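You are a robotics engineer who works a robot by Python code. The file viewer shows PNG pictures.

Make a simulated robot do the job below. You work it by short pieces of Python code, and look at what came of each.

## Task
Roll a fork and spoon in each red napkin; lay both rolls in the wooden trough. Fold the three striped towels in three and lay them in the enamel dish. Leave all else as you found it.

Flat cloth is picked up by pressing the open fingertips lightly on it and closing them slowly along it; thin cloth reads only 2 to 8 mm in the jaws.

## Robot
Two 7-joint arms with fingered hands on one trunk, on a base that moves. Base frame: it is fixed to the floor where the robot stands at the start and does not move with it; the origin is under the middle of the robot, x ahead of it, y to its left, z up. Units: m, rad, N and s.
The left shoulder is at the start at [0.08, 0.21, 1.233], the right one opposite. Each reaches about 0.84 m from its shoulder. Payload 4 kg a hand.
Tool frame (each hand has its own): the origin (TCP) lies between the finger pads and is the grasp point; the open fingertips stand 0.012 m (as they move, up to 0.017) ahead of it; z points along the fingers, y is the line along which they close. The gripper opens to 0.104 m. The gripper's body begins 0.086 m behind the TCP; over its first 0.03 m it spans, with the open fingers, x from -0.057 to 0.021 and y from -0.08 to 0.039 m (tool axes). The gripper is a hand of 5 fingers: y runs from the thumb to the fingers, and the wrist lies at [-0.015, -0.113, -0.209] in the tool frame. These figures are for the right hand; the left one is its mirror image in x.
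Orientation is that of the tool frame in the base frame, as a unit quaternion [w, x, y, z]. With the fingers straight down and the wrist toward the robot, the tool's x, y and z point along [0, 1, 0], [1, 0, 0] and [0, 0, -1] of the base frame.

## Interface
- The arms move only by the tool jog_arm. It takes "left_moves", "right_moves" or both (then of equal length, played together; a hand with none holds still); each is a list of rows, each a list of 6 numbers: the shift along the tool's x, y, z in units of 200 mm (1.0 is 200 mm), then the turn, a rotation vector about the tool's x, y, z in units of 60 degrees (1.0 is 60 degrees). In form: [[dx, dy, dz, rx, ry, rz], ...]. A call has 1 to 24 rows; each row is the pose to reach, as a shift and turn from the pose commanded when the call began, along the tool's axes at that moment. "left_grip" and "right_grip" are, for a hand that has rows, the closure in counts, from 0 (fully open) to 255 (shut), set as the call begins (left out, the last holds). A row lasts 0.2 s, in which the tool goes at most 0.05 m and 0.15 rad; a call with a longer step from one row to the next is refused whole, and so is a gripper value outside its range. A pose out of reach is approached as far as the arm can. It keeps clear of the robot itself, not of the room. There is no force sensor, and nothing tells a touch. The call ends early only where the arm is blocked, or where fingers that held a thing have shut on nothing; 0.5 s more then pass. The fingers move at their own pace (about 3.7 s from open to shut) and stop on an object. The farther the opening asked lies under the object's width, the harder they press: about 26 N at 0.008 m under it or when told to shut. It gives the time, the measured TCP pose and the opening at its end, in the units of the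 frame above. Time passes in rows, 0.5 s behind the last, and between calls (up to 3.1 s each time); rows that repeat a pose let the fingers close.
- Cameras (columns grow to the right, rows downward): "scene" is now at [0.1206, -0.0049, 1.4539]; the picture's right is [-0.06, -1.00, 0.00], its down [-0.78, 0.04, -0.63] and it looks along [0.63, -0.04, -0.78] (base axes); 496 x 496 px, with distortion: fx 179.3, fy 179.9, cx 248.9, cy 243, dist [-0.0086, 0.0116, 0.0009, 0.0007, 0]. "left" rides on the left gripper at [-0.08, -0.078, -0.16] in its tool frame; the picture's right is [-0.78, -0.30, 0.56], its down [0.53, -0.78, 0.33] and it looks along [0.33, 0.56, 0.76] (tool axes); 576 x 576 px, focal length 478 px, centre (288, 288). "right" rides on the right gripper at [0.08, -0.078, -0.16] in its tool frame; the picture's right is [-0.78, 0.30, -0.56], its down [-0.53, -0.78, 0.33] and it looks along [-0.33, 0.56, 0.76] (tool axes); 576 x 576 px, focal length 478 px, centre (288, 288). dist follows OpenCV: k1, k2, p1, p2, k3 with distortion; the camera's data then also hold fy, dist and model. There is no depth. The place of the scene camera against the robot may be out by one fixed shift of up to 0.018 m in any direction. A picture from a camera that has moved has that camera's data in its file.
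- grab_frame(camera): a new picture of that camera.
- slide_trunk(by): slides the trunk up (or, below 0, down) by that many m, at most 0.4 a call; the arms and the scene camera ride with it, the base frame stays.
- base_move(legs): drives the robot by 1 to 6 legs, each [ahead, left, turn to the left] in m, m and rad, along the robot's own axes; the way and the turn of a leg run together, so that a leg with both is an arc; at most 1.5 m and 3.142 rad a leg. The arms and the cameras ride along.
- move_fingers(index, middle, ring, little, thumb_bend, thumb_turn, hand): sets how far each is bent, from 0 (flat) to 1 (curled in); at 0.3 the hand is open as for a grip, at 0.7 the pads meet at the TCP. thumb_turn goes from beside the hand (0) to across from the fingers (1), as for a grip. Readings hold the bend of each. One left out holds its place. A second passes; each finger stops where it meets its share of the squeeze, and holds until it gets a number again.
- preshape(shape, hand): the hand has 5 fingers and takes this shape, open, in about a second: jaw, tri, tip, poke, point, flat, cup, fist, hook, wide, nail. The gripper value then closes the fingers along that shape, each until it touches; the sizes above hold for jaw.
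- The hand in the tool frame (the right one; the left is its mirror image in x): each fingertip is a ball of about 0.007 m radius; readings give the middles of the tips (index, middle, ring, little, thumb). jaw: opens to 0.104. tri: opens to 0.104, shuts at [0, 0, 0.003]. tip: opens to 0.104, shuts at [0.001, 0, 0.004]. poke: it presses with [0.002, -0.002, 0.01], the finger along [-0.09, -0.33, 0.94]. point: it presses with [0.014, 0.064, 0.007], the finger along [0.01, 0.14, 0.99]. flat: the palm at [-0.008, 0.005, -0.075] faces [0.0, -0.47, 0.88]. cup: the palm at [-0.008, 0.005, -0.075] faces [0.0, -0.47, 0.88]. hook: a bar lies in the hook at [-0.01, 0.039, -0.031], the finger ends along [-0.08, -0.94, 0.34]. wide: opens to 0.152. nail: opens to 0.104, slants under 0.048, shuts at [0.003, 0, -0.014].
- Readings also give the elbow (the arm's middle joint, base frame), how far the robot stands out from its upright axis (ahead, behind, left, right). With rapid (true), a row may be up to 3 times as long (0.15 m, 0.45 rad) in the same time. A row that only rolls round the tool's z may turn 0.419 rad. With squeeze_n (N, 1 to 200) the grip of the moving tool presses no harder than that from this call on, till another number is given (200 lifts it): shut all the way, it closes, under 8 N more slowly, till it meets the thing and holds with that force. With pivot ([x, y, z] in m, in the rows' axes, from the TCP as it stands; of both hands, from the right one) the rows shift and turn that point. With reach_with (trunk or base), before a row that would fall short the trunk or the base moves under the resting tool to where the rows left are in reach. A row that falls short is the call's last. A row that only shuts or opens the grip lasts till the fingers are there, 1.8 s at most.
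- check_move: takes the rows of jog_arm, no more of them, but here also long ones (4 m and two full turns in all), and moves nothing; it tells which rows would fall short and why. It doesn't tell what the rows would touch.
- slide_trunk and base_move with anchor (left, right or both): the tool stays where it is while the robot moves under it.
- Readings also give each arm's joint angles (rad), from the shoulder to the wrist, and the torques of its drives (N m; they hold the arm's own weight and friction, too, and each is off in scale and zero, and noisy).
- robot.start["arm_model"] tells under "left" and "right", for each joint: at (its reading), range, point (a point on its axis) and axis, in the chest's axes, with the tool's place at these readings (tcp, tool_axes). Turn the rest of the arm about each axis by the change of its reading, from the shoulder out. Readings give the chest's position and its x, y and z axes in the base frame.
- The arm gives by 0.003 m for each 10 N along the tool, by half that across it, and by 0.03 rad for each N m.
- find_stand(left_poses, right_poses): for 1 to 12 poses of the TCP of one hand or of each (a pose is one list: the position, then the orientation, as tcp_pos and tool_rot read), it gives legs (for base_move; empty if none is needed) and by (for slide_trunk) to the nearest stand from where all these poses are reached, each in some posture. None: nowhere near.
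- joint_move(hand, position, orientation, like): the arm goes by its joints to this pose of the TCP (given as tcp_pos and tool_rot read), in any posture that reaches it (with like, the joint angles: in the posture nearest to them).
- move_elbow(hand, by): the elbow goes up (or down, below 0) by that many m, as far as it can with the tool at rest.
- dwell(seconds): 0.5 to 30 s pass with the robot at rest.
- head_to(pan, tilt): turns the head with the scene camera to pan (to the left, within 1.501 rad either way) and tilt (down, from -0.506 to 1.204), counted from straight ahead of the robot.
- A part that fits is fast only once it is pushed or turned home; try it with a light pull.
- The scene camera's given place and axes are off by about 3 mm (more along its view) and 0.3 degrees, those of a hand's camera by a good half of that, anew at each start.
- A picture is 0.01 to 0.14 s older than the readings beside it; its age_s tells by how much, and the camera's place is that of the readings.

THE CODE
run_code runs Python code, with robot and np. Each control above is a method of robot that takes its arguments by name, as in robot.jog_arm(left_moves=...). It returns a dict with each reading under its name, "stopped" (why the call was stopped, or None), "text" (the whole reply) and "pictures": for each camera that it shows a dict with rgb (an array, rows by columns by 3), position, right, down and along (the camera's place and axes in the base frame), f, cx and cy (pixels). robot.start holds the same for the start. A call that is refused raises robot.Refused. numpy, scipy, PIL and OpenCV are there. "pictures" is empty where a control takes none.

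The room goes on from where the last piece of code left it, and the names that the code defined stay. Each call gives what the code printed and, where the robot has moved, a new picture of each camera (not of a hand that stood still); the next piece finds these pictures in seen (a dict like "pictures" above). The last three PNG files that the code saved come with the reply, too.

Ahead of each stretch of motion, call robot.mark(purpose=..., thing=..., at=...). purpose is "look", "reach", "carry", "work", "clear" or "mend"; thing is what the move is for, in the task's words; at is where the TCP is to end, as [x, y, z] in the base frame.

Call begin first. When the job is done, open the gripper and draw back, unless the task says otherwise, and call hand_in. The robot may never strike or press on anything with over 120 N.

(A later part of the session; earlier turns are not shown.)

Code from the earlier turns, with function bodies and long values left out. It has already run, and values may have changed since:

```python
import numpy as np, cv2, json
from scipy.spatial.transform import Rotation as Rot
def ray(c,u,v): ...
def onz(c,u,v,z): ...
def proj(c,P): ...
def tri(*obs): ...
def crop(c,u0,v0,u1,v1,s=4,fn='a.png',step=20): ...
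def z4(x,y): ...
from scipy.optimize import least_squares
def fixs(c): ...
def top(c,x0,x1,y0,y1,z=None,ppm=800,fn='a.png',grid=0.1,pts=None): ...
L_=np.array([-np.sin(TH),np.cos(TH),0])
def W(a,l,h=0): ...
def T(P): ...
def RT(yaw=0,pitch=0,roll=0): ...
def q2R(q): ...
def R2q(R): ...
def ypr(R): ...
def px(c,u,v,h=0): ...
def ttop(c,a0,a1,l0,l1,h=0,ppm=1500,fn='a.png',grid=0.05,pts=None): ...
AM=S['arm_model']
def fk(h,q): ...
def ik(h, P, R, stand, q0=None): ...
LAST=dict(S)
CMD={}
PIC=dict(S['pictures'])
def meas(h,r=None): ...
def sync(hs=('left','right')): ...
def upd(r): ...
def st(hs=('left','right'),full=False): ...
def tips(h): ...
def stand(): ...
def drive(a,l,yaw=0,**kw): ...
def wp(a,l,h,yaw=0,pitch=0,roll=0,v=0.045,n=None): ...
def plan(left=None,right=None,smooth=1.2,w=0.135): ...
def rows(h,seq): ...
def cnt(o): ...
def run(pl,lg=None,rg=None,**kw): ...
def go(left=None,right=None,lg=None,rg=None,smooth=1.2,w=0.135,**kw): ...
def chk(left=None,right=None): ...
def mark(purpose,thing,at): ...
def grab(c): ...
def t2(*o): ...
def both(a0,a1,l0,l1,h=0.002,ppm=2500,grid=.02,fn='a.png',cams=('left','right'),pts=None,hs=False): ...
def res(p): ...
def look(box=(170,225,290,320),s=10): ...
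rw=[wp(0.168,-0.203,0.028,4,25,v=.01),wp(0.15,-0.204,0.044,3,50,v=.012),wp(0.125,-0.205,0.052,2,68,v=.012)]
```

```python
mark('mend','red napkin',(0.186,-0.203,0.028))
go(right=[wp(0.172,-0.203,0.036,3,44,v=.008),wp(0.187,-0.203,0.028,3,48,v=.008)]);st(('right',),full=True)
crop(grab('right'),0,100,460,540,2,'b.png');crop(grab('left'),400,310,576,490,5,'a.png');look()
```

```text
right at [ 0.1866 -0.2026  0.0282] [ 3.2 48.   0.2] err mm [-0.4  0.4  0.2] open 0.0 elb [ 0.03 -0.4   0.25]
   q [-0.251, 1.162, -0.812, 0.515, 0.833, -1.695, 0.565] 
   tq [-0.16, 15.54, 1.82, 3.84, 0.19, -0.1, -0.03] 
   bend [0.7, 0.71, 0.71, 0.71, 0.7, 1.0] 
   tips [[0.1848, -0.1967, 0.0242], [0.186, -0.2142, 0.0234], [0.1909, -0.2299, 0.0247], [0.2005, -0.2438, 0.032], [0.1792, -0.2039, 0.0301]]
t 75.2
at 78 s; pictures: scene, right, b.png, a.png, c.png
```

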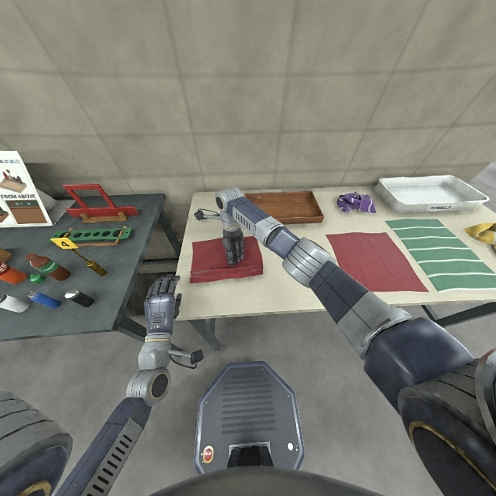

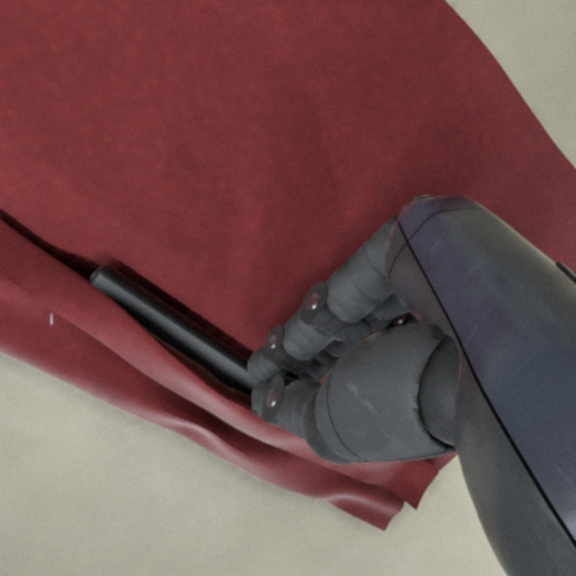

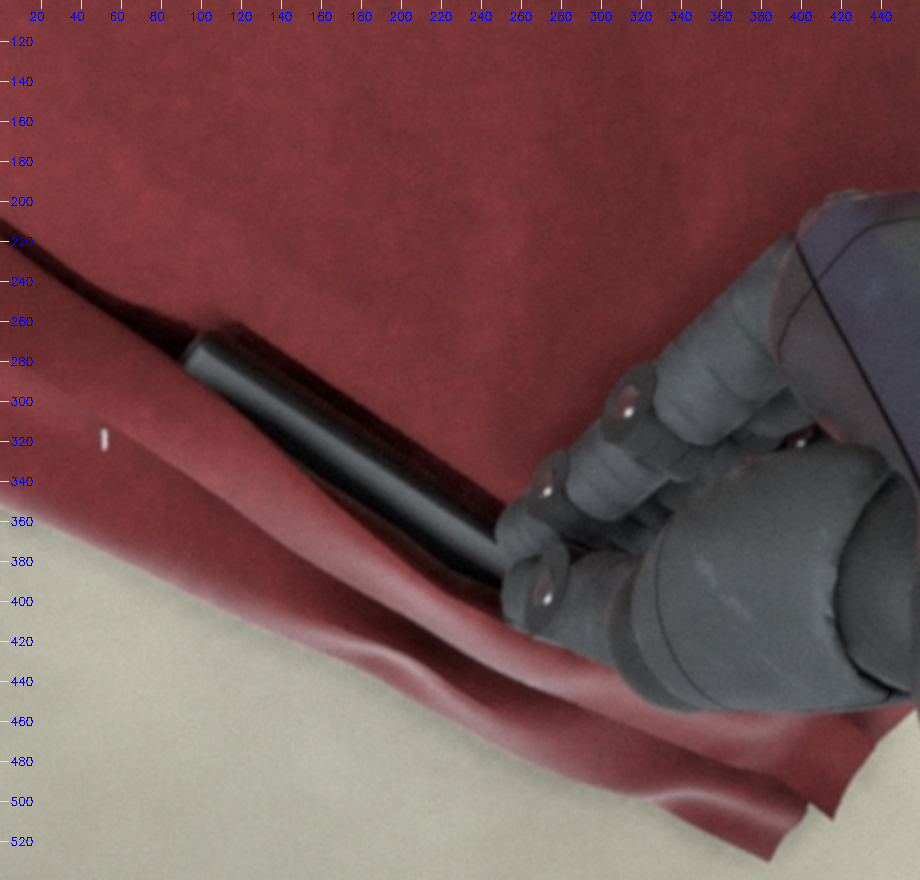

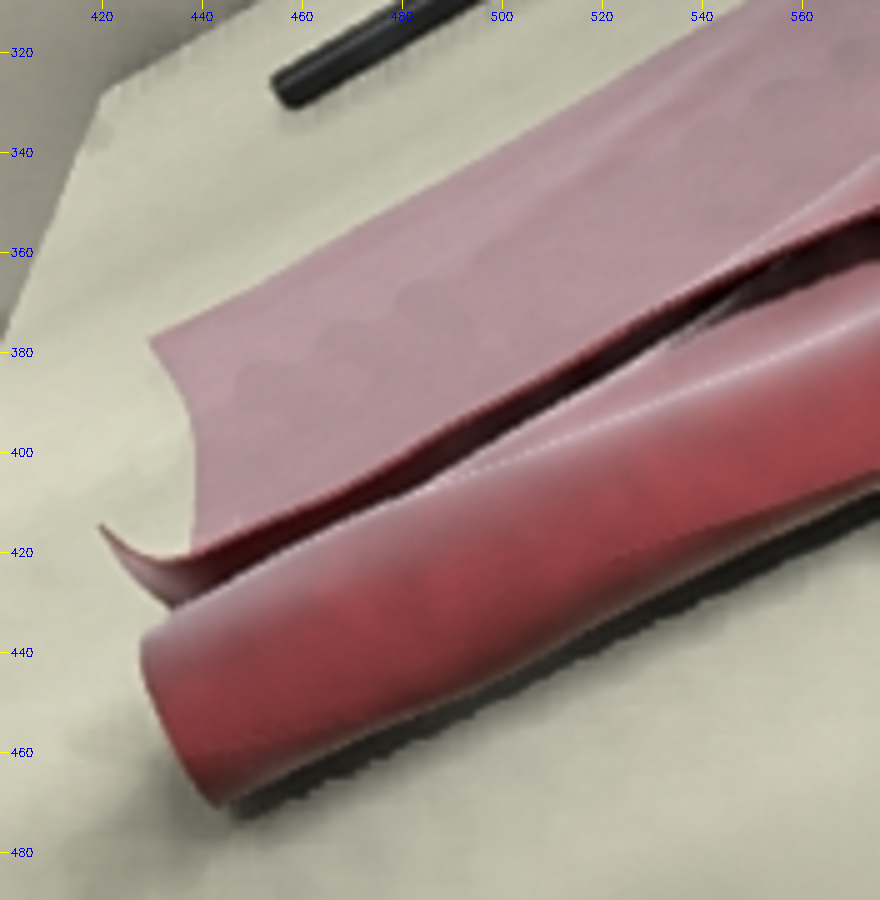

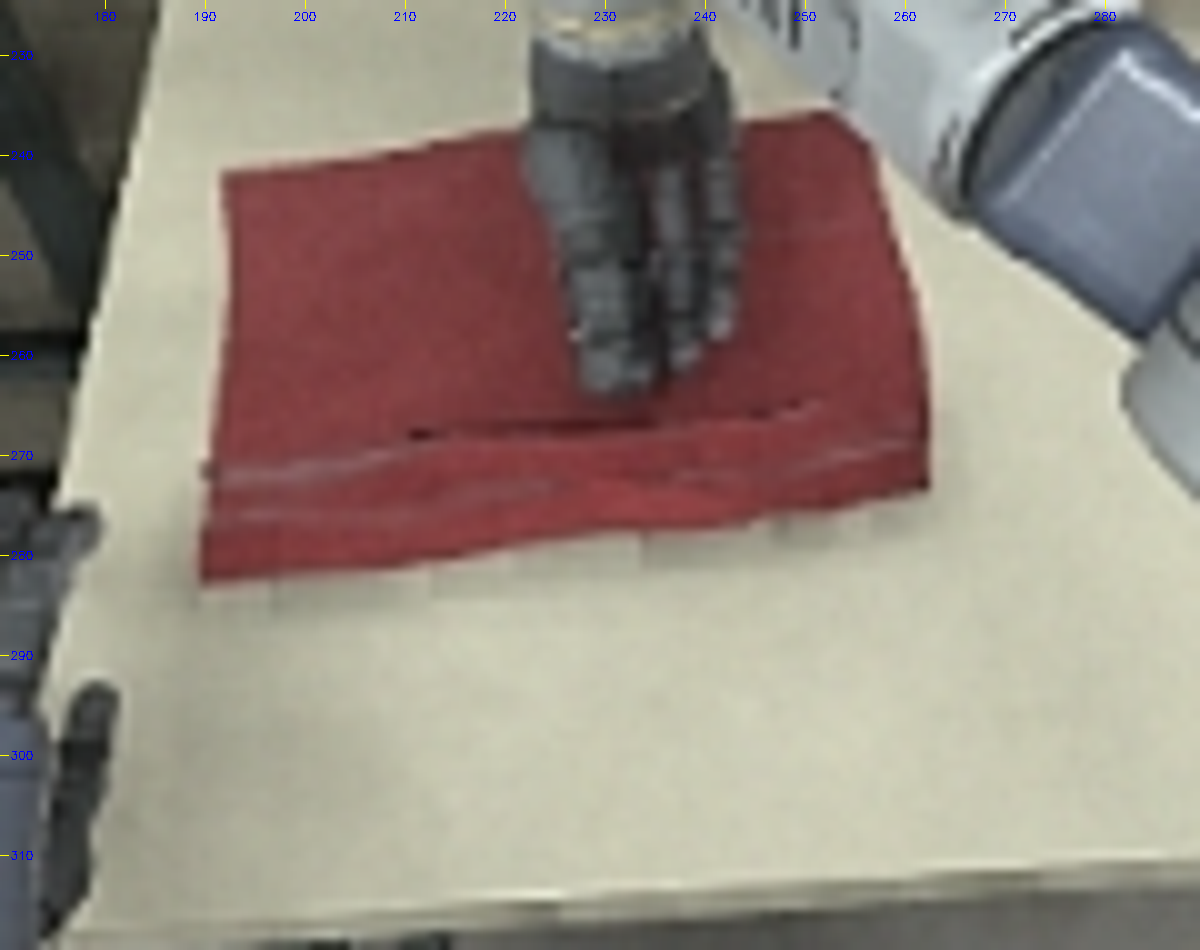

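```python
s=grab('scene');print(px(s,191.6,241.6,.001),px(s,252.7,235.6,.001),px(PIC['left'],429.5,377,.001))
for sd in ((-0.316,-0.242,1.2325),(-0.25,-0.25,1.2325),(-0.22,-0.26,1.2325)):
    print(sd)
    for h,P_,y in (('left',(0.305,-0.06),-85),('right',(0.33,-0.28),95),('left',(0.04,-0.07),-85),('right',(0.06,-0.29),95)):
        out=[]
        for lean in (20,0,-45):
            R=Rot.from_rotvec(L_*np.radians(lean))*RT(y);q,e=ik(h,W(*P_,.011),R,sd);out.append((lean,round(float(e),2),q.round(1).tolist()))
        print(h,P_,out)
```

```text
[ 0.3148 -0.0338  0.001 ] [ 0.3335 -0.2988  0.001 ] [ 0.3094 -0.0368  0.001 ]
(-0.316, -0.242, 1.2325)
left (0.305, -0.06) [(20, 0.34, [0.2, 1.3, -0.6, 0.1, 1.2, -1.5, -1.5]), (0, 0.0, [0.3, 1.1, -0.7, 0.4, 1.2, -1.5, -1.6]), (-45, 0.0, [0.8, 0.6, -1.0, 1.2, 1.2, -0.9, -1.9])]
right (0.33, -0.28) [(20, 0.6, [-0.1, 1.3, -0.6, 0.1, 1.3, -1.4, -1.5]), (0, 0.13, [-0.1, 1.3, -0.7, 0.1, 1.3, -1.3, -1.7]), (-45, 0.0, [0.5, 0.9, -1.3, 1.1, 1.2, -0.6, -1.5])]
left (0.04, -0.07) [(20, 0.0, [1.0, 0.6, -1.1, 1.5, 1.3, -1.8, -1.0]), (0, 0.0, [1.4, 0.6, -1.5, 1.8, 1.2, -1.5, -1.1]), (-45, 0.0, [0.7, -0.4, -0.1, 2.1, 0.9, -1.5, -2.4])]
right (0.06, -0.29) [(20, 0.0, [0.6, 0.7, -1.2, 1.4, 1.4, -1.6, -0.9]), (0, 0.0, [0.8, 0.7, -1.4, 1.7, 1.2, -1.4, -0.9]), (-45, 0.0, [1.0, 1.1, -2.3, 2.1, -0.2, -0.6, 0.2])]
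(-0.25, -0.25, 1.2325)
left (0.305, -0.06) [(20, 0.0, [0.3, 1.2, -0.6, 0.3, 1.2, -1.7, -1.5]), (0, 0.0, [0.6, 0.9, -0.8, 0.9, 1.3, -1.5, -1.4]), (-45, 0.0, [1.1, 0.4, -1.2, 1.5, 1.2, -1.0, -1.9])]
right (0.33, -0.28) [(20, 0.2, [-0.1, 1.2, -0.7, 0.1, 1.3, -1.5, -1.5]), (0, 0.0, [0.1, 1.1, -0.9, 0.6, 1.4, -1.4, -1.4]), (-45, 0.0, [0.5, 1.4, -2.2, 1.4, 0.3, -0.1, 0.2])]
left (0.04, -0.07) [(20, 0.0, [1.4, 0.5, -1.5, 1.8, 1.3, -1.8, -1.0]), (0, 0.0, [1.7, 0.8, -1.9, 2.0, 1.3, -1.3, -1.1]), (-45, 0.0, [0.7, -0.6, 0.1, 2.2, 1.1, -1.6, -2.6])]
right (0.06, -0.29) [(20, 0.0, [0.8, 0.6, -1.4, 1.6, 1.3, -1.6, -0.8]), (0, 0.0, [1.0, 0.7, -1.7, 1.9, 1.1, -1.3, -0.8]), (-45, 0.05, [1.1, 1.0, -2.5, 2.2, -0.3, -0.8, 0.1])]
(-0.22, -0.26, 1.2325)
left (0.305, -0.06) [(20, 0.0, [0.4, 1.0, -0.7, 0.6, 1.3, -1.7, -1.4]), (0, 0.0, [0.7, 0.8, -0.9, 1.1, 1.3, -1.5, -1.4]), (-45, 0.0, [1.3, 0.4, -1.2, 1.6, 1.1, -1.1, -2.0])]
right (0.33, -0.28) [(20, 0.02, [-0.1, 1.2, -0.7, 0.1, 1.3, -1.6, -1.5]), (0, 0.0, [0.2, 1.0, -1.0, 0.9, 1.4, -1.3, -1.3]), (-45, 0.0, [0.5, 1.3, -2.1, 1.5, 0.3, -0.3, 0.0])]
left (0.04, -0.07) [(20, 0.0, [1.6, 0.7, -1.7, 1.9, 1.4, -1.7, -1.0]), (0, 0.0, [1.8, 0.9, -2.0, 2.1, 1.4, -1.2, -1.1]), (-45, 0.46, [1.8, 1.4, -2.5, 2.2, 1.8, -0.2, -2.0])]
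right (0.06, -0.29) [(20, 0.0, [0.9, 0.5, -1.5, 1.7, 1.3, -1.6, -0.8]), (0, 0.0, [1.1, 0.8, -1.9, 2.0, 1.1, -1.2, -0.7]), (-45, 0.16, [0.8, 1.0, -2.5, 2.2, -0.3, -1.0, 0.3])]
at 80 s; pictures: none, as the robot has not moved
```

```python
mark('reach','red napkin',(0.306,-0.069,0.05))
lw=[wp(0.10,-0.045,0.09,-20,-40),wp(0.24,-0.061,0.08,-83)]
rw=[wp(0.19,-0.215,0.07,25,30),wp(0.257,-0.258,0.08,95)]
chk(lw,rw)
if go(lw,rw):
    upd(robot.preshape(shape='tip',hand='left'));upd(robot.preshape(shape='tip',hand='right'))
    drive(-0.25,-0.25)
    go([wp(0.306,-0.069,0.04,-83,n=11)],[wp(0.323,-0.266,0.04,95,n=11)],0.042,0.042)
st(full=True)
both(0.1,.38,-.38,0,h=.001,ppm=2000,hs=True,pts=[tips(h)[i] for h in('left','right') for i in(0,4)])
```

```text
15 rows: left hand would fall short: row 11, 12, 13, 14, 15 (row 11: joint 1, 2 at its end (1 is at the shoulder); short by 0.014 m and 0.122 rad; another posture of the arm reaches the last pose; with reach_with the robot looks for a place from which the rows are in reach)
left fingertips at the last pose, as now bent (base frame): [[0.706, 0.265, 0.928], [0.722, 0.269, 0.928], [0.738, 0.272, 0.932], [0.754, 0.275, 0.944], [0.696, 0.33, 0.929]]
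right fingertips at the last pose, as now bent (base frame): [[0.738, 0.104, 0.927], [0.755, 0.109, 0.927], [0.771, 0.113, 0.931], [0.785, 0.117, 0.943], [0.747, 0.097, 0.928]]
stand [-0.251  -0.2506  1.2323 -0.1719]
left at [ 0.2448 -0.0609  0.0851] [-57.6 -16.9   5.7] err mm [-61.2   8.1  45.1] open 0.0545 elb [-0.11  0.23  0.27]
   q [-1.854, -1.162, 1.436, 1.721, 1.707, -0.686, -0.834] 
   tq [-0.24, -13.15, 7.66, 4.14, 0.28, 0.78, 0.06] 
   bend [0.5, 0.93, 0.95, 0.96, 0.47, 1.0] 
   tips [[0.2615, -0.0868, 0.0903], [0.2396, -0.0447, 0.1304], [0.2485, -0.0311, 0.1374], [0.2555, -0.0222, 0.1447], [0.2278, -0.0333, 0.0725]]
right at [ 0.3038 -0.253   0.0722] [74.6  8.6  3.6] err mm [-19.2  13.   32.2] open 0.0592 elb [ 0.07 -0.51  0.21]
   q [0.141, 1.021, -0.845, 1.045, 1.073, -1.452, -0.672] 
   tq [0.33, 13.13, 3.31, 4.53, 0.46, 0.58, 0.05] 
   bend [0.47, 0.93, 0.95, 0.96, 0.47, 1.0] 
   tips [[0.3128, -0.2197, 0.0627], [0.3158, -0.2538, 0.1187], [0.331, -0.2595, 0.126], [0.3426, -0.2631, 0.1323], [0.2945, -0.2885, 0.0737]]
t 89.3
at 90 s; pictures: scene, right, left, a.png
```

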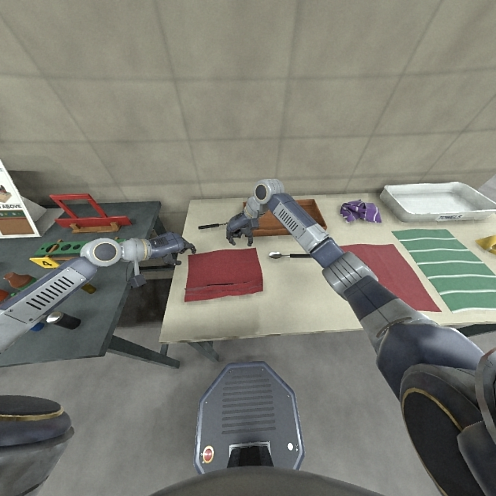

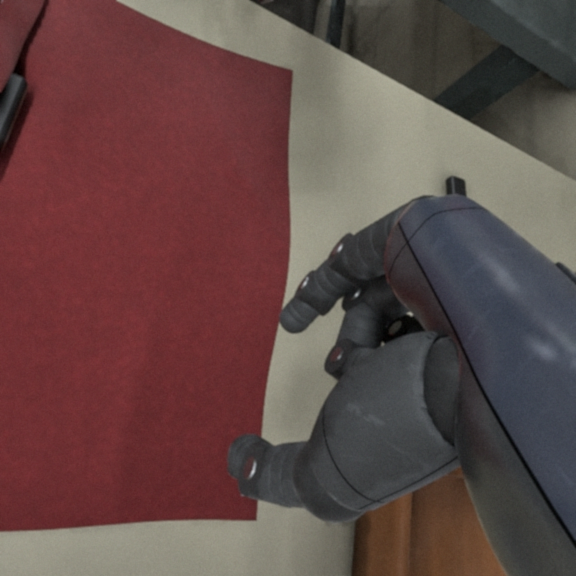

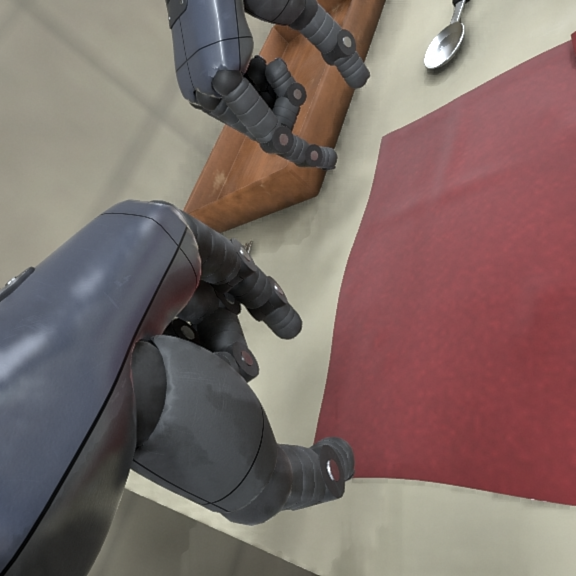

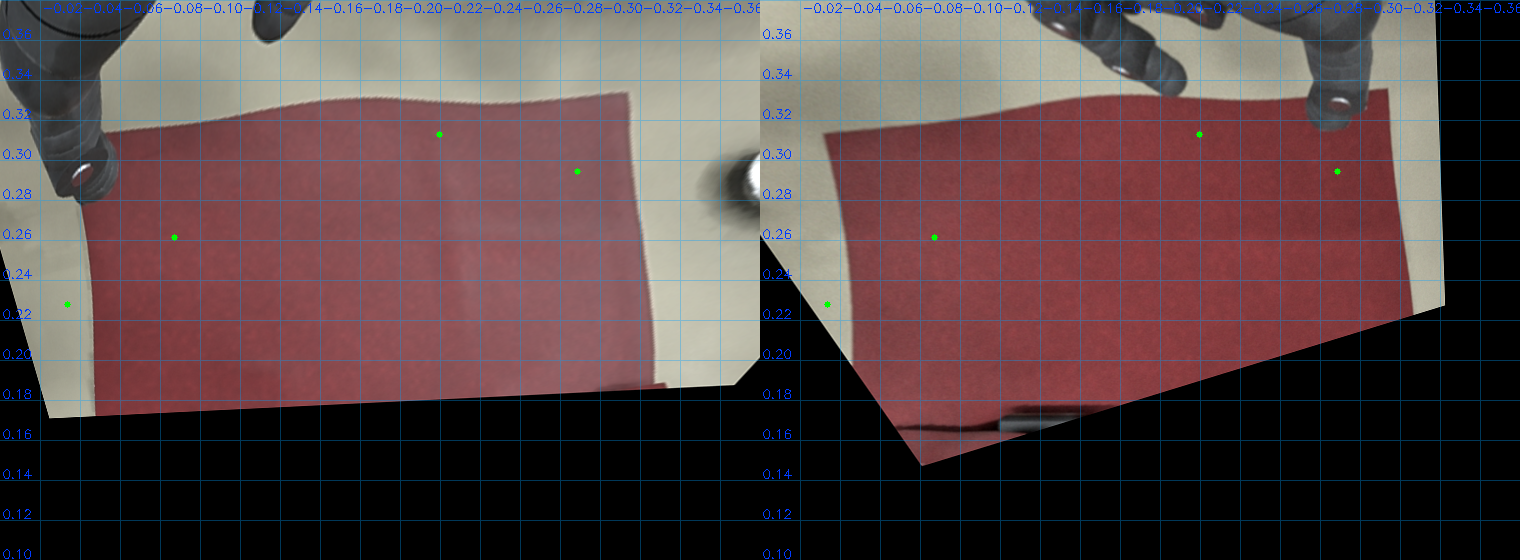

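```python
print(LAST['text'][:500])
q0=np.array(LAST['left_joint angles']);sd=stand()
def fkT(h,q):
    p,R,pts=fk(h,q);C=np.array(LAST['chest position']);Rc=np.array(LAST['chest axes']).T
    return T(C+Rc@p),T(C+pts@Rc.T),Rot.from_matrix(Rc@R)
for tgt in ((0.306,-0.069,0.10),(0.28,-0.06,0.15)):
    q1,e=ik('left',W(*tgt),RT(-83),sd,[0.6,0.9,-0.8,0.9,1.3,-1.5,-1.4]);print(q1,e)
    for u in np.linspace(0,1,9):
        p,pts,R=fkT('left',q0+(q1-q0)*u);print(round(u,2),p.round(3),'elbow',pts[3].round(2),'wrist',pts[5].round(2))
s=grab('scene');crop(s,0,150,250,400,4,'a.png')
```

```text
time: 89.3
left_tcp_pos: [0.7099, 0.2985, 0.9361]
left_tool_rot: [0.122, 0.929, 0.337, 0.095]
left_opening: 0.0545
left_shape: tip
left_bend: [0.5, 0.93, 0.95, 0.96, 0.47, 1.0]
left_fingertips: [[-0.0002, 0.031, 0.004], [0.009, -0.0026, -0.0475], [0.0246, -0.007, -0.0546], [0.036, -0.0084, -0.0616], [0.0002, -0.0347, 0.0027]]
left_joint angles: [-1.854, -1.162, 1.436, 1.721, 1.707, -0.686, -0.834]
left_joint torques: [-0.24, -13.15, 7.66, 4.14, 0.28, 0.78, 0.06]
left_elbow: [0.321, 0.548, 1.116]
[ 0.5656  1.0135 -0.8026  1.0837  1.3056 -1.6303 -1.181 ] 2.3227510867668623e-05
0.0 [ 0.243 -0.061  0.087] elbow [-0.11  0.23  0.26] wrist [0.15 0.08 0.25]
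0.12 [ 0.132 -0.056 -0.045] elbow [-0.19  0.2   0.2 ] wrist [0.08 0.1  0.13]
0.25 [ 0.043 -0.142 -0.099] elbow [-0.24  0.13  0.14] wrist [0.03 0.05 0.05]
0.38 [ 0.019 -0.258 -0.082] elbow [-0.25  0.05  0.1 ] wrist [ 0.02 -0.04  0.01]
0.5 [ 0.052 -0.344 -0.024] elbow [-0.21 -0.02  0.08] wrist [ 0.07 -0.11  0.03]
0.62 [ 0.118 -0.374  0.038] elbow [-0.13 -0.05  0.08] wrist [ 0.15 -0.14  0.09]
0.75 [ 0.194 -0.34   0.078] elbow [-0.05 -0.04  0.1 ] wrist [ 0.23 -0.12  0.16]
0.88 [ 0.267 -0.238  0.091] elbow [0.01 0.02 0.15] wrist [ 0.29 -0.05  0.24]
1.0 [ 0.308 -0.066  0.098] elbow [0.03 0.11 0.21] wrist [0.31 0.05 0.31]
[ 0.6308  1.0442 -0.7774  1.2414  1.3519 -1.7399 -1.0637] 3.726210367433382e-05
0.0 [ 0.243 -0.061  0.087] elbow [-0.11  0.23  0.26] wrist [0.15 0.08 0.25]
0.12 [ 0.129 -0.063 -0.037] elbow [-0.2  0.2  0.2] wrist [0.08 0.09 0.14]
0.25 [ 0.045 -0.152 -0.08 ] elbow [-0.25  0.13  0.14] wrist [0.03 0.04 0.06]
0.38 [ 0.027 -0.264 -0.051] elbow [-0.25  0.05  0.1 ] wrist [ 0.03 -0.04  0.03]
0.5 [ 0.064 -0.341  0.018] elbow [-0.2  -0.02  0.08] wrist [ 0.08 -0.11  0.06]
0.62 [ 0.126 -0.36   0.087] elbow [-0.13 -0.05  0.08] wrist [ 0.16 -0.13  0.12]
0.75 [ 0.193 -0.319  0.13 ] elbow [-0.05 -0.03  0.11] wrist [ 0.23 -0.1   0.21]
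0.88 [ 0.253 -0.219  0.144] elbow [0.01 0.03 0.15] wrist [ 0.27 -0.03  0.29]
1.0 [ 0.282 -0.057  0.148] elbow [0.02 0.12 0.22] wrist [0.28 0.06 0.36]
at 90 s; pictures: a.png
```

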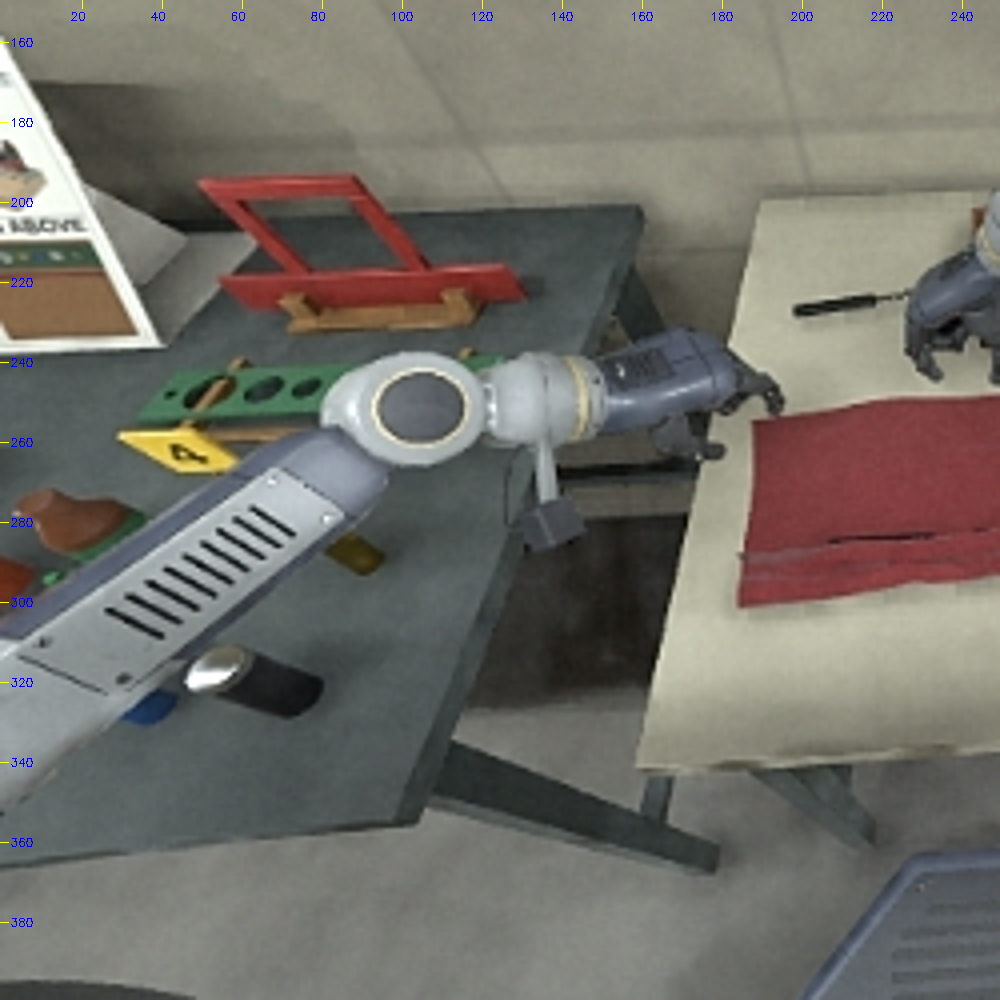

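```python
print(LAST['text'][-900:]);print([k for k in LAST])
```

```text
5, 0.1144, 0.9232]
right_tool_rot: [-0.037, 0.079, 0.994, -0.072]
right_opening: 0.0592
right_shape: tip
right_bend: [0.47, 0.93, 0.95, 0.96, 0.47, 1.0]
right_fingertips: [[-0.0001, 0.0356, 0.0043], [-0.0089, -0.0045, -0.047], [-0.0246, -0.007, -0.055], [-0.0363, -0.0083, -0.0619], [-0.0007, -0.0365, 0.0039]]
right_joint angles: [0.141, 1.021, -0.845, 1.045, 1.073, -1.452, -0.672]
right_joint torques: [0.33, 13.13, 3.31, 4.53, 0.46, 0.58, 0.05]
right_elbow: [0.59, -0.167, 1.064]
left joints allow a turn about the tool's z of: [0.0, -0.175]
right joints allow a turn about the tool's z of: [2.793, -0.873]
trunk travel left (down, up): [-0.607, 0.233]
robot x, y, heading: [0.239, 0.0531, 0.112]
stands out: [0.63, 0.27, 0.56, 0.34]
chest position: [0.2419, 0.056, 1.2324]
chest axes: [[0.9935, 0.1135, -0.0028], [-0.1135, 0.9935, -0.0008], [0.0027, 0.0012, 1.0]]
head pan, tilt: [-0.058, 0.892]
['stopped', 'text', 'time', 'left_tcp_pos', 'left_tool_rot', 'left_opening', 'left_shape', 'left_bend', 'left_fingertips', 'left_joint angles', 'left_joint torques', 'left_elbow', 'right_tcp_pos', 'right_tool_rot', 'right_opening', 'right_shape', 'right_bend', 'right_fingertips', 'right_joint angles', 'right_joint torques', 'right_elbow', 'trunk travel left (down, up)', 'robot x, y, heading', 'stands out', 'chest position', 'chest axes', 'head pan, tilt', 'pictures', 'arm_model', "left joints allow a turn about the tool's z of", "right joints allow a turn about the tool's z of", 'stopped in row 9 (right hand)', 'left hand out of reach, approached as far as the arm can']
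at 90 s; pictures: none, as the robot has not moved
```

```python
print(LAST['left hand out of reach, approached as far as the arm can'])
def _ck(pl):
    N=len(next(iter(pl.values())));idx=np.unique(np.linspace(0,N-1,min(N,24)).round().astype(int))
    return robot.check_move(**{h+'_moves':rows(h,[s_[i] for i in idx]) for h,s_ in pl.items()})['text']
def run(pl,lg=None,rg=None,force=False,**kw):
    t=_ck(pl)
    if 'every row is in reach' not in t and not force: raise RuntimeError('not run: '+t[:500])
    N=len(next(iter(pl.values())));nc=int(np.ceil(N/24));cuts=np.linspace(0,N,nc+1).round().astype(int)
    for i,j in zip(cuts,cuts[1:]):
        a={h+'_moves':rows(h,s_[i:j]) for h,s_ in pl.items()}
        if i==0:
            if lg is not None:a['left_grip']=cnt(lg)
            if rg is not None:a['right_grip']=cnt(rg)
        r=upd(robot.jog_arm(**a,**kw))
        for h in pl: CMD[h]=pl[h][j-1]
        if r['stopped'] or 'out of reach' in r['text']:
            sync(tuple(pl));raise RuntimeError('ended early: '+str([l for l in r['text'].split('\n') if 'reach' in l or 'stopped' in l]))
    return True
def chk(left=None,right=None):
    pl=plan(left,right);print(len(next(iter(pl.values()))),'rows:',_ck(pl).split('\n')[0][:500])
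sync()
y=ypr(CMD['left'][1])
for tgt in (wp(0.245,-0.061,0.19,y[0]+8,y[1]-8,y[2]),wp(0.26,-0.061,0.19,y[0]+15,y[1]-15,y[2]),wp(0.245,-0.061,0.19,*y)):
    chk([tgt])
```

```text
row 2 (row 2: joint 1, 2 at its end (1 is at the shoulder); short by 0.009 m and 0.07 rad)
4 rows: every row is in reach
4 rows: every row is in reach
4 rows: left hand would fall short: row 3, 4 (row 3: joint 1, 2 at its end (1 is at the shoulder); short by 0.037 m and 0.0 rad; another posture of the arm reaches the last pose; with reach_with the robot looks for a place from which the rows are in reach)
at 90 s; pictures: scene
```

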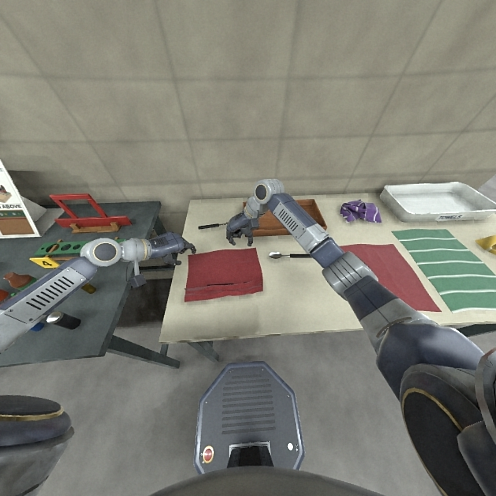

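```python
mark('mend','red napkin',(0.29,-0.06,0.17))
go([wp(0.245,-0.061,0.19,y[0]+8,y[1]-8,y[2])],[wp(0.32,-0.27,0.06,95)],None,0.042);st()
q1,e=ik('left',W(0.29,-0.055,0.18),RT(-83),stand(),[0.6,0.9,-0.8,0.9,1.3,-1.5,-1.4])
try:
    upd(robot.joint_move(hand='left',position=W(0.29,-0.055,0.18).tolist(),orientation=R2q(RT(-83)),like=q1.tolist()));sync(('left',))
except robot.Refused as ex: print('refused',ex)
st(full=True)
```

```text
left at [ 0.2439 -0.061   0.1898] [-49.8 -24.7   5.8] err mm [-1.1  0.  -0.2] open 0.042 elb [-0.13  0.21  0.21]
right at [ 0.3204 -0.269   0.0606] [95.1 -0.1  0.2] err mm [0.4 1.  0.6] open 0.0413 elb [ 0.08 -0.51  0.22]
t 91.2
refused it found no way there; nothing moved
left at [ 0.2439 -0.061   0.1898] [-49.8 -24.7   5.8] err mm [-1.1  0.  -0.2] open 0.042 elb [-0.13  0.21  0.21]
   q [-1.808, -0.991, 1.808, 1.918, 1.464, -0.937, -0.527] 
   tq [-0.29, -12.19, 6.81, 3.6, 0.32, 1.09, 0.11] 
   bend [0.53, 0.93, 0.95, 0.96, 0.55, 1.0] 
   tips [[0.2609, -0.0807, 0.1983], [0.2315, -0.0401, 0.2321], [0.239, -0.0258, 0.2385], [0.245, -0.0146, 0.2463], [0.2278, -0.0417, 0.1748]]
right at [ 0.3204 -0.269   0.0606] [95.1 -0.1  0.2] err mm [0.4 1.  0.6] open 0.0413 elb [ 0.08 -0.51  0.22]
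   q [0.147, 1.045, -0.782, 0.836, 1.274, -1.478, -1.244] 
   tq [0.0, 14.63, 2.9, 4.84, 0.72, 0.3, 0.07] 
   bend [0.53, 0.93, 0.95, 0.96, 0.54, 1.0] 
   tips [[0.3177, -0.2411, 0.0564], [0.3299, -0.2728, 0.1076], [0.3463, -0.2742, 0.1157], [0.3583, -0.2732, 0.122], [0.3227, -0.2977, 0.058]]
t 91.2
at 91 s; pictures: scene, right, left
```

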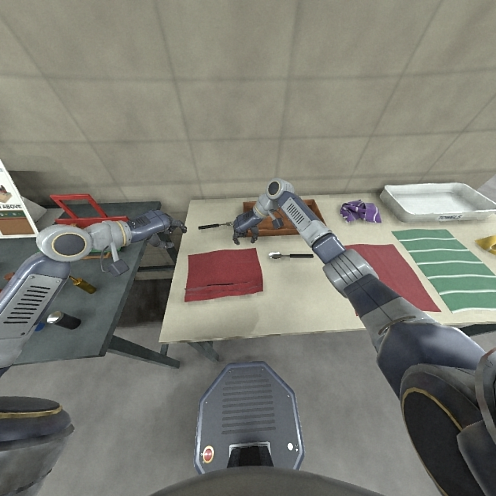

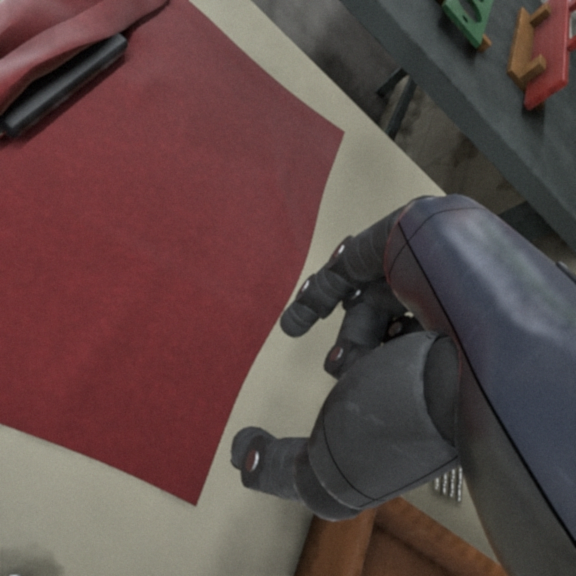

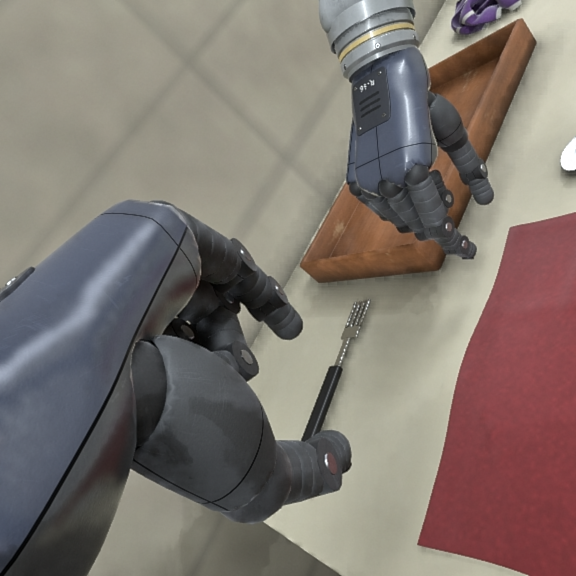

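```python
from scipy.optimize import minimize
q0=np.array(LAST['left_joint angles']);tg=(0.30,-0.062,0.11)
q1,e=ik('left',W(*tg),RT(-83),stand(),[0.6,0.9,-0.8,0.9,1.3,-1.5,-1.4])
rg=np.array(AM['left']['range'])
def legs(qm): return [a+(b-a)*u for a,b in ((q0,qm),(qm,q1)) for u in np.linspace(0,1,7)]
def cost(qm):
    Pp=np.array([fkT('left',q)[0] for q in legs(qm)])
    c=np.linalg.norm(np.diff(Pp,axis=0),axis=1).sum()
    for seg in (Pp[:7],Pp[7:]): c+=30*np.maximum(0,min(seg[0,2],seg[-1,2])-0.03-seg[:,2]).sum()
    return c+30*np.maximum(0,0.10-Pp[:,2]).sum()+10*np.maximum(0,-0.13-Pp[:,1]).sum()+0.01*np.abs(qm-(q0+q1)/2).sum()
o=minimize(cost,[-0.5,0,0.5,2.3,1.4,-1.3,-0.8],method='Powell',bounds=[(a+.1,b-.1) for a,b in rg],options=dict(maxfev=1500));qm=o.x;print(qm,o.fun)
for q in legs(qm):
    p,pts,R=fkT('left',q);print(p.round(3),ypr(R),'elbow',pts[3].round(2),'wrist',pts[5].round(2))
```

```text
[ 0.2253 -0.0124  1.2961  2.4656  1.6335 -1.7907  0.4622] 0.7501360640435661
[ 0.242 -0.061  0.191] [-49.9 -24.7   6. ] elbow [-0.13  0.21  0.21] wrist [0.11 0.08 0.33]
[ 0.179 -0.021  0.161] [-29.1 -21.8 -14. ] elbow [-0.21  0.18  0.18] wrist [0.05 0.12 0.3 ]
[ 0.13  -0.009  0.161] [-11.7 -18.2 -31.2] elbow [-0.27  0.12  0.15] wrist [-0.    0.14  0.29]
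[ 0.098 -0.007  0.183] [  2.7 -15.2 -45.5] elbow [-0.29  0.05  0.12] wrist [-0.05  0.15  0.28]
[ 0.08  -0.004  0.218] [ 14.6 -13.4 -56.7] elbow [-0.27 -0.01  0.1 ] wrist [-0.1   0.14  0.29]
[0.067 0.006 0.258] [ 25.1 -13.1 -64.4] elbow [-0.23 -0.05  0.09] wrist [-0.13  0.13  0.31]
[0.054 0.021 0.294] [ 35.  -13.7 -68.4] elbow [-0.18 -0.06  0.08] wrist [-0.16  0.11  0.33]
[0.054 0.021 0.294] [ 35.  -13.7 -68.4] elbow [-0.18 -0.06  0.08] wrist [-0.16  0.11  0.33]
[0.1   0.012 0.296] [ 19.6 -26.  -68.3] elbow [-0.13 -0.04  0.08] wrist [-0.09  0.16  0.3 ]
[ 0.155 -0.017  0.295] [  0.2 -36.8 -59.4] elbow [-0.09 -0.02  0.09] wrist [0.01 0.17 0.3 ]
[ 0.209 -0.06   0.283] [-25.6 -41.4 -41. ] elbow [-0.05  0.01  0.11] wrist [0.11 0.15 0.32]
[ 0.251 -0.1    0.247] [-51.9 -35.7 -20. ] elbow [-0.02  0.04  0.14] wrist [0.19 0.11 0.34]
[ 0.282 -0.108  0.183] [-70.8 -20.6  -6. ] elbow [0.01 0.08 0.17] wrist [0.26 0.07 0.34]
[ 0.302 -0.059  0.108] [-82.9  -0.   -0.2] elbow [0.03 0.11 0.21] wrist [0.3  0.06 0.32]
at 91 s; pictures: none, as the robot has not moved
```

```python
def cost2(qm):
    p,pts,R=fkT('left',qm);return cost(qm)+20*max(0,0.0-pts[5][0])+20*max(0,qm[3]-2.25)
best=None
for x0 in ([-0.5,0,0.6,2.2,1.4,-1.3,-0.8],[0.2,0.2,0.1,2.2,1.0,-1.3,-0.5],[-0.8,-0.1,1.1,2.2,0.8,-1.0,-0.3]):
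    o=minimize(cost2,x0,method='Nelder-Mead',options=dict(maxfev=700,adaptive=True))
    if best is None or o.fun<best.fun:best=o
qm=np.clip(best.x,rg[:,0]+.1,rg[:,1]-.1);print(qm,best.fun)
for q in legs(qm):
    p,pts,R=fkT('left',q);print(p.round(3),ypr(R),'elbow',pts[3].round(2),'wrist',pts[5].round(2))
```

```text
[-0.5003 -0.0056  1.3649  1.9067  0.4933 -0.5084 -0.7636] 1.1431369486293947
[ 0.242 -0.061  0.191] [-49.9 -24.7   6. ] elbow [-0.13  0.21  0.21] wrist [0.11 0.08 0.33]
[0.249 0.009 0.156] [-36.7 -27.    7.4] elbow [-0.19  0.18  0.18] wrist [0.08 0.12 0.29]
[0.245 0.072 0.128] [-24.5 -29.5   9.3] elbow [-0.23  0.14  0.14] wrist [0.05 0.14 0.25]
[0.235 0.128 0.11 ] [-13.  -32.2  11.7] elbow [-0.25  0.08  0.12] wrist [0.03 0.15 0.23]
[0.222 0.18  0.103] [ -2.3 -35.4  14.9] elbow [-0.25  0.03  0.1 ] wrist [0.01 0.15 0.21]
[0.205 0.233 0.111] [  7.7 -39.   18.8] elbow [-0.22 -0.02  0.09] wrist [-0.    0.15  0.2 ]
[0.183 0.289 0.133] [ 17.1 -43.2  23.9] elbow [-0.19 -0.05  0.08] wrist [-0.    0.16  0.2 ]
[0.183 0.289 0.133] [ 17.1 -43.2  23.9] elbow [-0.19 -0.05  0.08] wrist [-0.    0.16  0.2 ]
[0.288 0.162 0.101] [  9.4 -40.    5.3] elbow [-0.14 -0.07  0.08] wrist [0.07 0.12 0.19]
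[0.362 0.033 0.129] [ -8.  -41.3  -2.1] elbow [-0.09 -0.06  0.09] wrist [0.14 0.09 0.21]
[ 0.389 -0.071  0.169] [-32.7 -41.1   1.7] elbow [-0.04 -0.04  0.11] wrist [0.21 0.06 0.25]
[ 0.379 -0.13   0.179] [-57.  -33.2   8.6] elbow [-0.    0.    0.14] wrist [0.25 0.04 0.29]
[ 0.348 -0.128  0.152] [-73.3 -17.8   8.6] elbow [0.02 0.05 0.17] wrist [0.28 0.03 0.32]
[ 0.302 -0.059  0.108] [-82.9  -0.   -0.2] elbow [0.03 0.11 0.21] wrist [0.3  0.06 0.32]
at 91 s; pictures: none, as the robot has not moved
```

```python
def wr(q4,Rt):
    f=lambda w:(fkT('left',np.r_[q4,w])[2]*Rt.inv()).as_rotvec()
    return np.r_[q4,least_squares(f,[1.2,-1.2,-0.6]).x]
def show(qs):
    for a,b in zip(qs,qs[1:]):
        Pp=[fkT('left',a+(b-a)*u) for u in np.linspace(0,1,6)]
        print([p[0].round(2).tolist() for p in Pp],'min wrist h',round(min(p[1][5][2] for p in Pp),2))
Rm=RT(-40,-35,0)
qa=wr([-1.3,0,1.75,2.3],Rm);qb=wr([0.5,0,-0.05,2.3],Rm);qc=wr([-0.6,0,1.05,2.3],Rm);print(qa,qb)
show([q0,qa,qb,q1]);print();show([q0,qc,q1]);print();show([q0,qa,q1]);print();show([q0,qb,q1])
```

```text
[-1.3     0.      1.75    2.3     1.0552 -1.4848 -0.7514] [ 0.5     0.     -0.05    2.3     1.0551 -1.4848 -0.7516]
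[[0.24, -0.06, 0.19], [0.21, -0.07, 0.17], [0.19, -0.08, 0.16], [0.17, -0.09, 0.16], [0.16, -0.1, 0.17], [0.15, -0.1, 0.19]] min wrist h 0.29
[[0.15, -0.1, 0.19], [0.15, -0.1, 0.19], [0.15, -0.1, 0.19], [0.15, -0.1, 0.19], [0.15, -0.1, 0.19], [0.15, -0.1, 0.19]] min wrist h 0.3
[[0.15, -0.1, 0.19], [0.19, -0.12, 0.18], [0.22, -0.14, 0.16], [0.25, -0.13, 0.14], [0.28, -0.11, 0.12], [0.3, -0.06, 0.11]] min wrist h 0.29

[[0.24, -0.06, 0.19], [0.19, -0.05, 0.13], [0.15, -0.07, 0.11], [0.13, -0.09, 0.11], [0.14, -0.11, 0.14], [0.15, -0.1, 0.19]] min wrist h 0.25
[[0.15, -0.1, 0.19], [0.19, -0.16, 0.2], [0.23, -0.21, 0.21], [0.26, -0.22, 0.21], [0.29, -0.17, 0.17], [0.3, -0.06, 0.11]] min wrist h 0.28

[[0.24, -0.06, 0.19], [0.21, -0.07, 0.17], [0.19, -0.08, 0.16], [0.17, -0.09, 0.16], [0.16, -0.1, 0.17], [0.15, -0.1, 0.19]] min wrist h 0.29
[[0.15, -0.1, 0.19], [0.18, -0.18, 0.19], [0.21, -0.25, 0.22], [0.25, -0.26, 0.24], [0.29, -0.21, 0.19], [0.3, -0.06, 0.11]] min wrist h 0.26

[[0.24, -0.06, 0.19], [0.15, -0.03, 0.08], [0.09, -0.08, 0.05], [0.09, -0.13, 0.08], [0.12, -0.14, 0.14], [0.15, -0.1, 0.19]] min wrist h 0.2
[[0.15, -0.1, 0.19], [0.19, -0.12, 0.18], [0.22, -0.14, 0.16], [0.25, -0.13, 0.14], [0.28, -0.11, 0.12], [0.3, -0.06, 0.11]] min wrist h 0.29
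at 91 s; pictures: none, as the robot has not moved
```

```python
def jmove(h,q):
    p,_,R=fkT(h,q);upd(robot.joint_move(hand=h,position=W(*p).tolist(),orientation=R2q(R),like=list(map(float,q))));sync((h,))
    d=np.abs(np.array(LAST[h+'_joint angles'])-q).max();print(LAST[h+'_joint angles'],round(d,2));return d<0.5
qa=wr([-1.4,-0.15,1.85,2.3],Rm);qb=wr([0.55,0.15,-0.15,2.3],Rm)
show([q0,qa,qb,q1])
mark('mend','red napkin',tg)
ok=jmove('left',qa) and jmove('left',qb) and jmove('left',q1)
st(full=True)
```

```text
[[0.24, -0.06, 0.19], [0.22, -0.07, 0.18], [0.19, -0.08, 0.17], [0.18, -0.08, 0.18], [0.16, -0.09, 0.19], [0.15, -0.09, 0.2]] min wrist h 0.3
[[0.15, -0.09, 0.2], [0.15, -0.11, 0.19], [0.15, -0.12, 0.19], [0.15, -0.12, 0.21], [0.16, -0.12, 0.22], [0.17, -0.11, 0.22]] min wrist h 0.29
[[0.17, -0.11, 0.22], [0.2, -0.12, 0.2], [0.23, -0.13, 0.17], [0.26, -0.13, 0.15], [0.28, -0.1, 0.12], [0.3, -0.06, 0.11]] min wrist h 0.31
[-1.264, -0.714, 1.466, 2.309, 1.332, -0.88, -0.476] 0.56
left at [ 0.152  -0.0927  0.1995] [-40.1 -35.1   0.2] err mm [0. 0. 0.] open 0.042 elb [-0.25  0.14  0.16]
   q [-1.264, -0.714, 1.466, 2.309, 1.332, -0.88, -0.476] 
   tq [-0.61, -5.97, 4.28, 5.04, 0.38, 1.05, 0.03] 
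   bend [0.53, 0.93, 0.95, 0.96, 0.55, 1.0] 
   tips [[0.1703, -0.1083, 0.2126], [0.134, -0.0662, 0.2363], [0.1393, -0.0501, 0.2402], [0.1433, -0.0371, 0.246], [0.135, -0.0787, 0.1802]]
right at [ 0.3203 -0.27    0.0604] [95.  -0.   0.2] err mm [ 0.3 -0.   0.4] open 0.0413 elb [ 0.08 -0.51  0.22]
   q [0.147, 1.045, -0.782, 0.834, 1.272, -1.478, -1.243] 
   tq [-0.14, 14.4, 3.07, 4.81, 0.76, 0.32, 0.04] 
   bend [0.53, 0.93, 0.95, 0.96, 0.54, 1.0] 
   tips [[0.3177, -0.2421, 0.0561], [0.3298, -0.2737, 0.1074], [0.3462, -0.2751, 0.1155], [0.3582, -0.2742, 0.1218], [0.3225, -0.2987, 0.0579]]
t 92.8
at 93 s; pictures: scene, left
```

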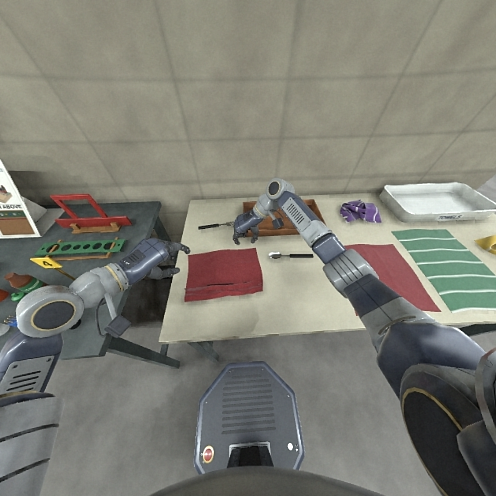

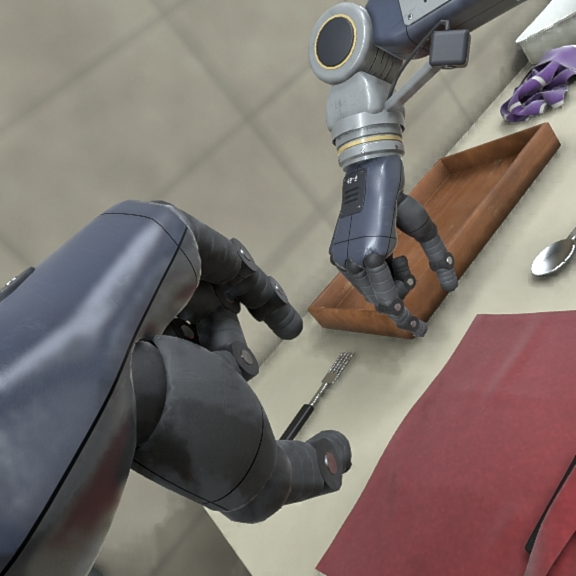

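```python
q0=np.array(LAST['left_joint angles'])
qb2,e=ik('left',W(0.18,-0.10,0.21),RT(-42,-30),stand(),[0.9,0.4,-0.7,2.2,1.2,-1.5,-0.7]);print(qb2)
show([q0,qb2,q1])
try:
    jmove('left',qb2)
    if LAST['left_joint angles'][1]>0 and LAST['left_joint angles'][0]>0: go([wp(0.30,-0.064,0.07,-83)])
except robot.Refused as ex: print('refused',ex)
st(full=True)
```

```text
[ 0.971   0.316  -0.64    2.2055  1.0671 -1.4836 -0.511 ]
[[0.15, -0.09, 0.2], [0.12, -0.12, 0.15], [0.13, -0.15, 0.17], [0.15, -0.17, 0.21], [0.18, -0.15, 0.23], [0.18, -0.1, 0.21]] min wrist h 0.25
[[0.18, -0.1, 0.21], [0.21, -0.1, 0.17], [0.23, -0.09, 0.14], [0.25, -0.08, 0.12], [0.28, -0.07, 0.11], [0.3, -0.06, 0.11]] min wrist h 0.31
refused it found no way there; nothing moved
left at [ 0.152  -0.0927  0.1995] [-40.1 -35.1   0.2] err mm [0. 0. 0.] open 0.042 elb [-0.25  0.14  0.16]
   q [-1.264, -0.714, 1.466, 2.309, 1.332, -0.88, -0.476] 
   tq [-0.61, -5.97, 4.28, 5.04, 0.38, 1.05, 0.03] 
   bend [0.53, 0.93, 0.95, 0.96, 0.55, 1.0] 
   tips [[0.1703, -0.1083, 0.2126], [0.134, -0.0662, 0.2363], [0.1393, -0.0501, 0.2402], [0.1433, -0.0371, 0.246], [0.135, -0.0787, 0.1802]]
right at [ 0.3203 -0.27    0.0604] [95.  -0.   0.2] err mm [ 0.3 -0.   0.4] open 0.0413 elb [ 0.08 -0.51  0.22]
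   q [0.147, 1.045, -0.782, 0.834, 1.272, -1.478, -1.243] 
   tq [-0.14, 14.4, 3.07, 4.81, 0.76, 0.32, 0.04] 
   bend [0.53, 0.93, 0.95, 0.96, 0.54, 1.0] 
   tips [[0.3177, -0.2421, 0.0561], [0.3298, -0.2737, 0.1074], [0.3462, -0.2751, 0.1155], [0.3582, -0.2742, 0.1218], [0.3225, -0.2987, 0.0579]]
t 92.8
at 93 s; pictures: scene
```

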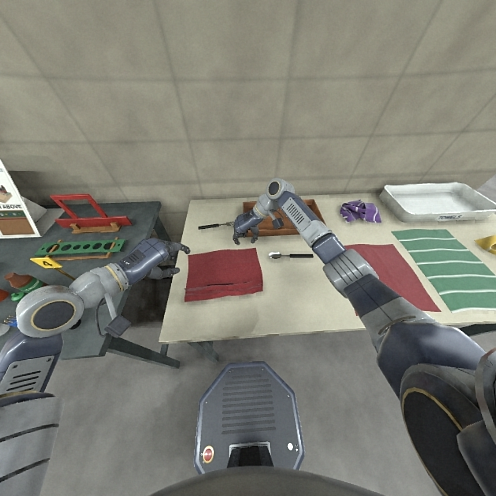

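```python
upd(robot.move_elbow(hand='left',by=-0.075));sync(('left',));print(LAST['left_joint angles'],T(LAST['left_elbow']))
q0=np.array(LAST['left_joint angles']);show([q0,qb2,q1])
for qq in (qb2,qb):
    try:
        jmove('left',qq);break
    except robot.Refused as ex: print('refused',ex)
if LAST['left_joint angles'][1]>0 and LAST['left_joint angles'][0]>0: go([wp(0.30,-0.064,0.07,-83)])
st(full=True)
```

```text
[-1.407, -0.14, 1.869, 2.306, 1.157, -1.433, -0.675] [-0.1957 -0.0065  0.084 ]
[[0.15, -0.09, 0.2], [0.15, -0.12, 0.19], [0.16, -0.13, 0.21], [0.17, -0.14, 0.23], [0.18, -0.12, 0.24], [0.18, -0.1, 0.21]] min wrist h 0.29
[[0.18, -0.1, 0.21], [0.21, -0.1, 0.17], [0.23, -0.09, 0.14], [0.25, -0.08, 0.12], [0.28, -0.07, 0.11], [0.3, -0.06, 0.11]] min wrist h 0.31
[1.527, 1.407, -1.721, 2.215, 1.424, -0.379, -0.08] 1.1
left at [ 0.2994 -0.0634  0.0699] [-82.7   0.3  -0.3] err mm [-0.6  0.6 -0.1] open 0.0425 elb [0.03 0.18 0.32]
   q [0.761, 1.358, -1.623, 1.121, 2.007, -1.164, -1.236] 
   tq [0.32, 19.75, 7.11, 1.79, 0.44, 0.29, 0.09] 
   bend [0.53, 0.93, 0.95, 0.96, 0.53, 1.0] 
   tips [[0.3035, -0.0909, 0.066], [0.308, -0.0584, 0.1177], [0.3232, -0.0535, 0.1244], [0.3357, -0.051, 0.1321], [0.2955, -0.0345, 0.0669]]
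right at [ 0.3203 -0.27    0.0606] [95.  -0.   0.2] err mm [ 0.3 -0.   0.6] open 0.0413 elb [ 0.08 -0.51  0.22]
   q [0.15, 1.044, -0.782, 0.846, 1.271, -1.48, -1.237] 
   tq [0.2, 13.46, 3.28, 4.49, 0.88, 0.31, 0.03] 
   bend [0.53, 0.93, 0.95, 0.96, 0.54, 1.0] 
   tips [[0.3177, -0.2421, 0.0563], [0.3298, -0.2737, 0.1076], [0.3462, -0.2751, 0.1157], [0.3582, -0.2742, 0.122], [0.3225, -0.2987, 0.0581]]
t 102.9
at 103 s; pictures: scene, left
```

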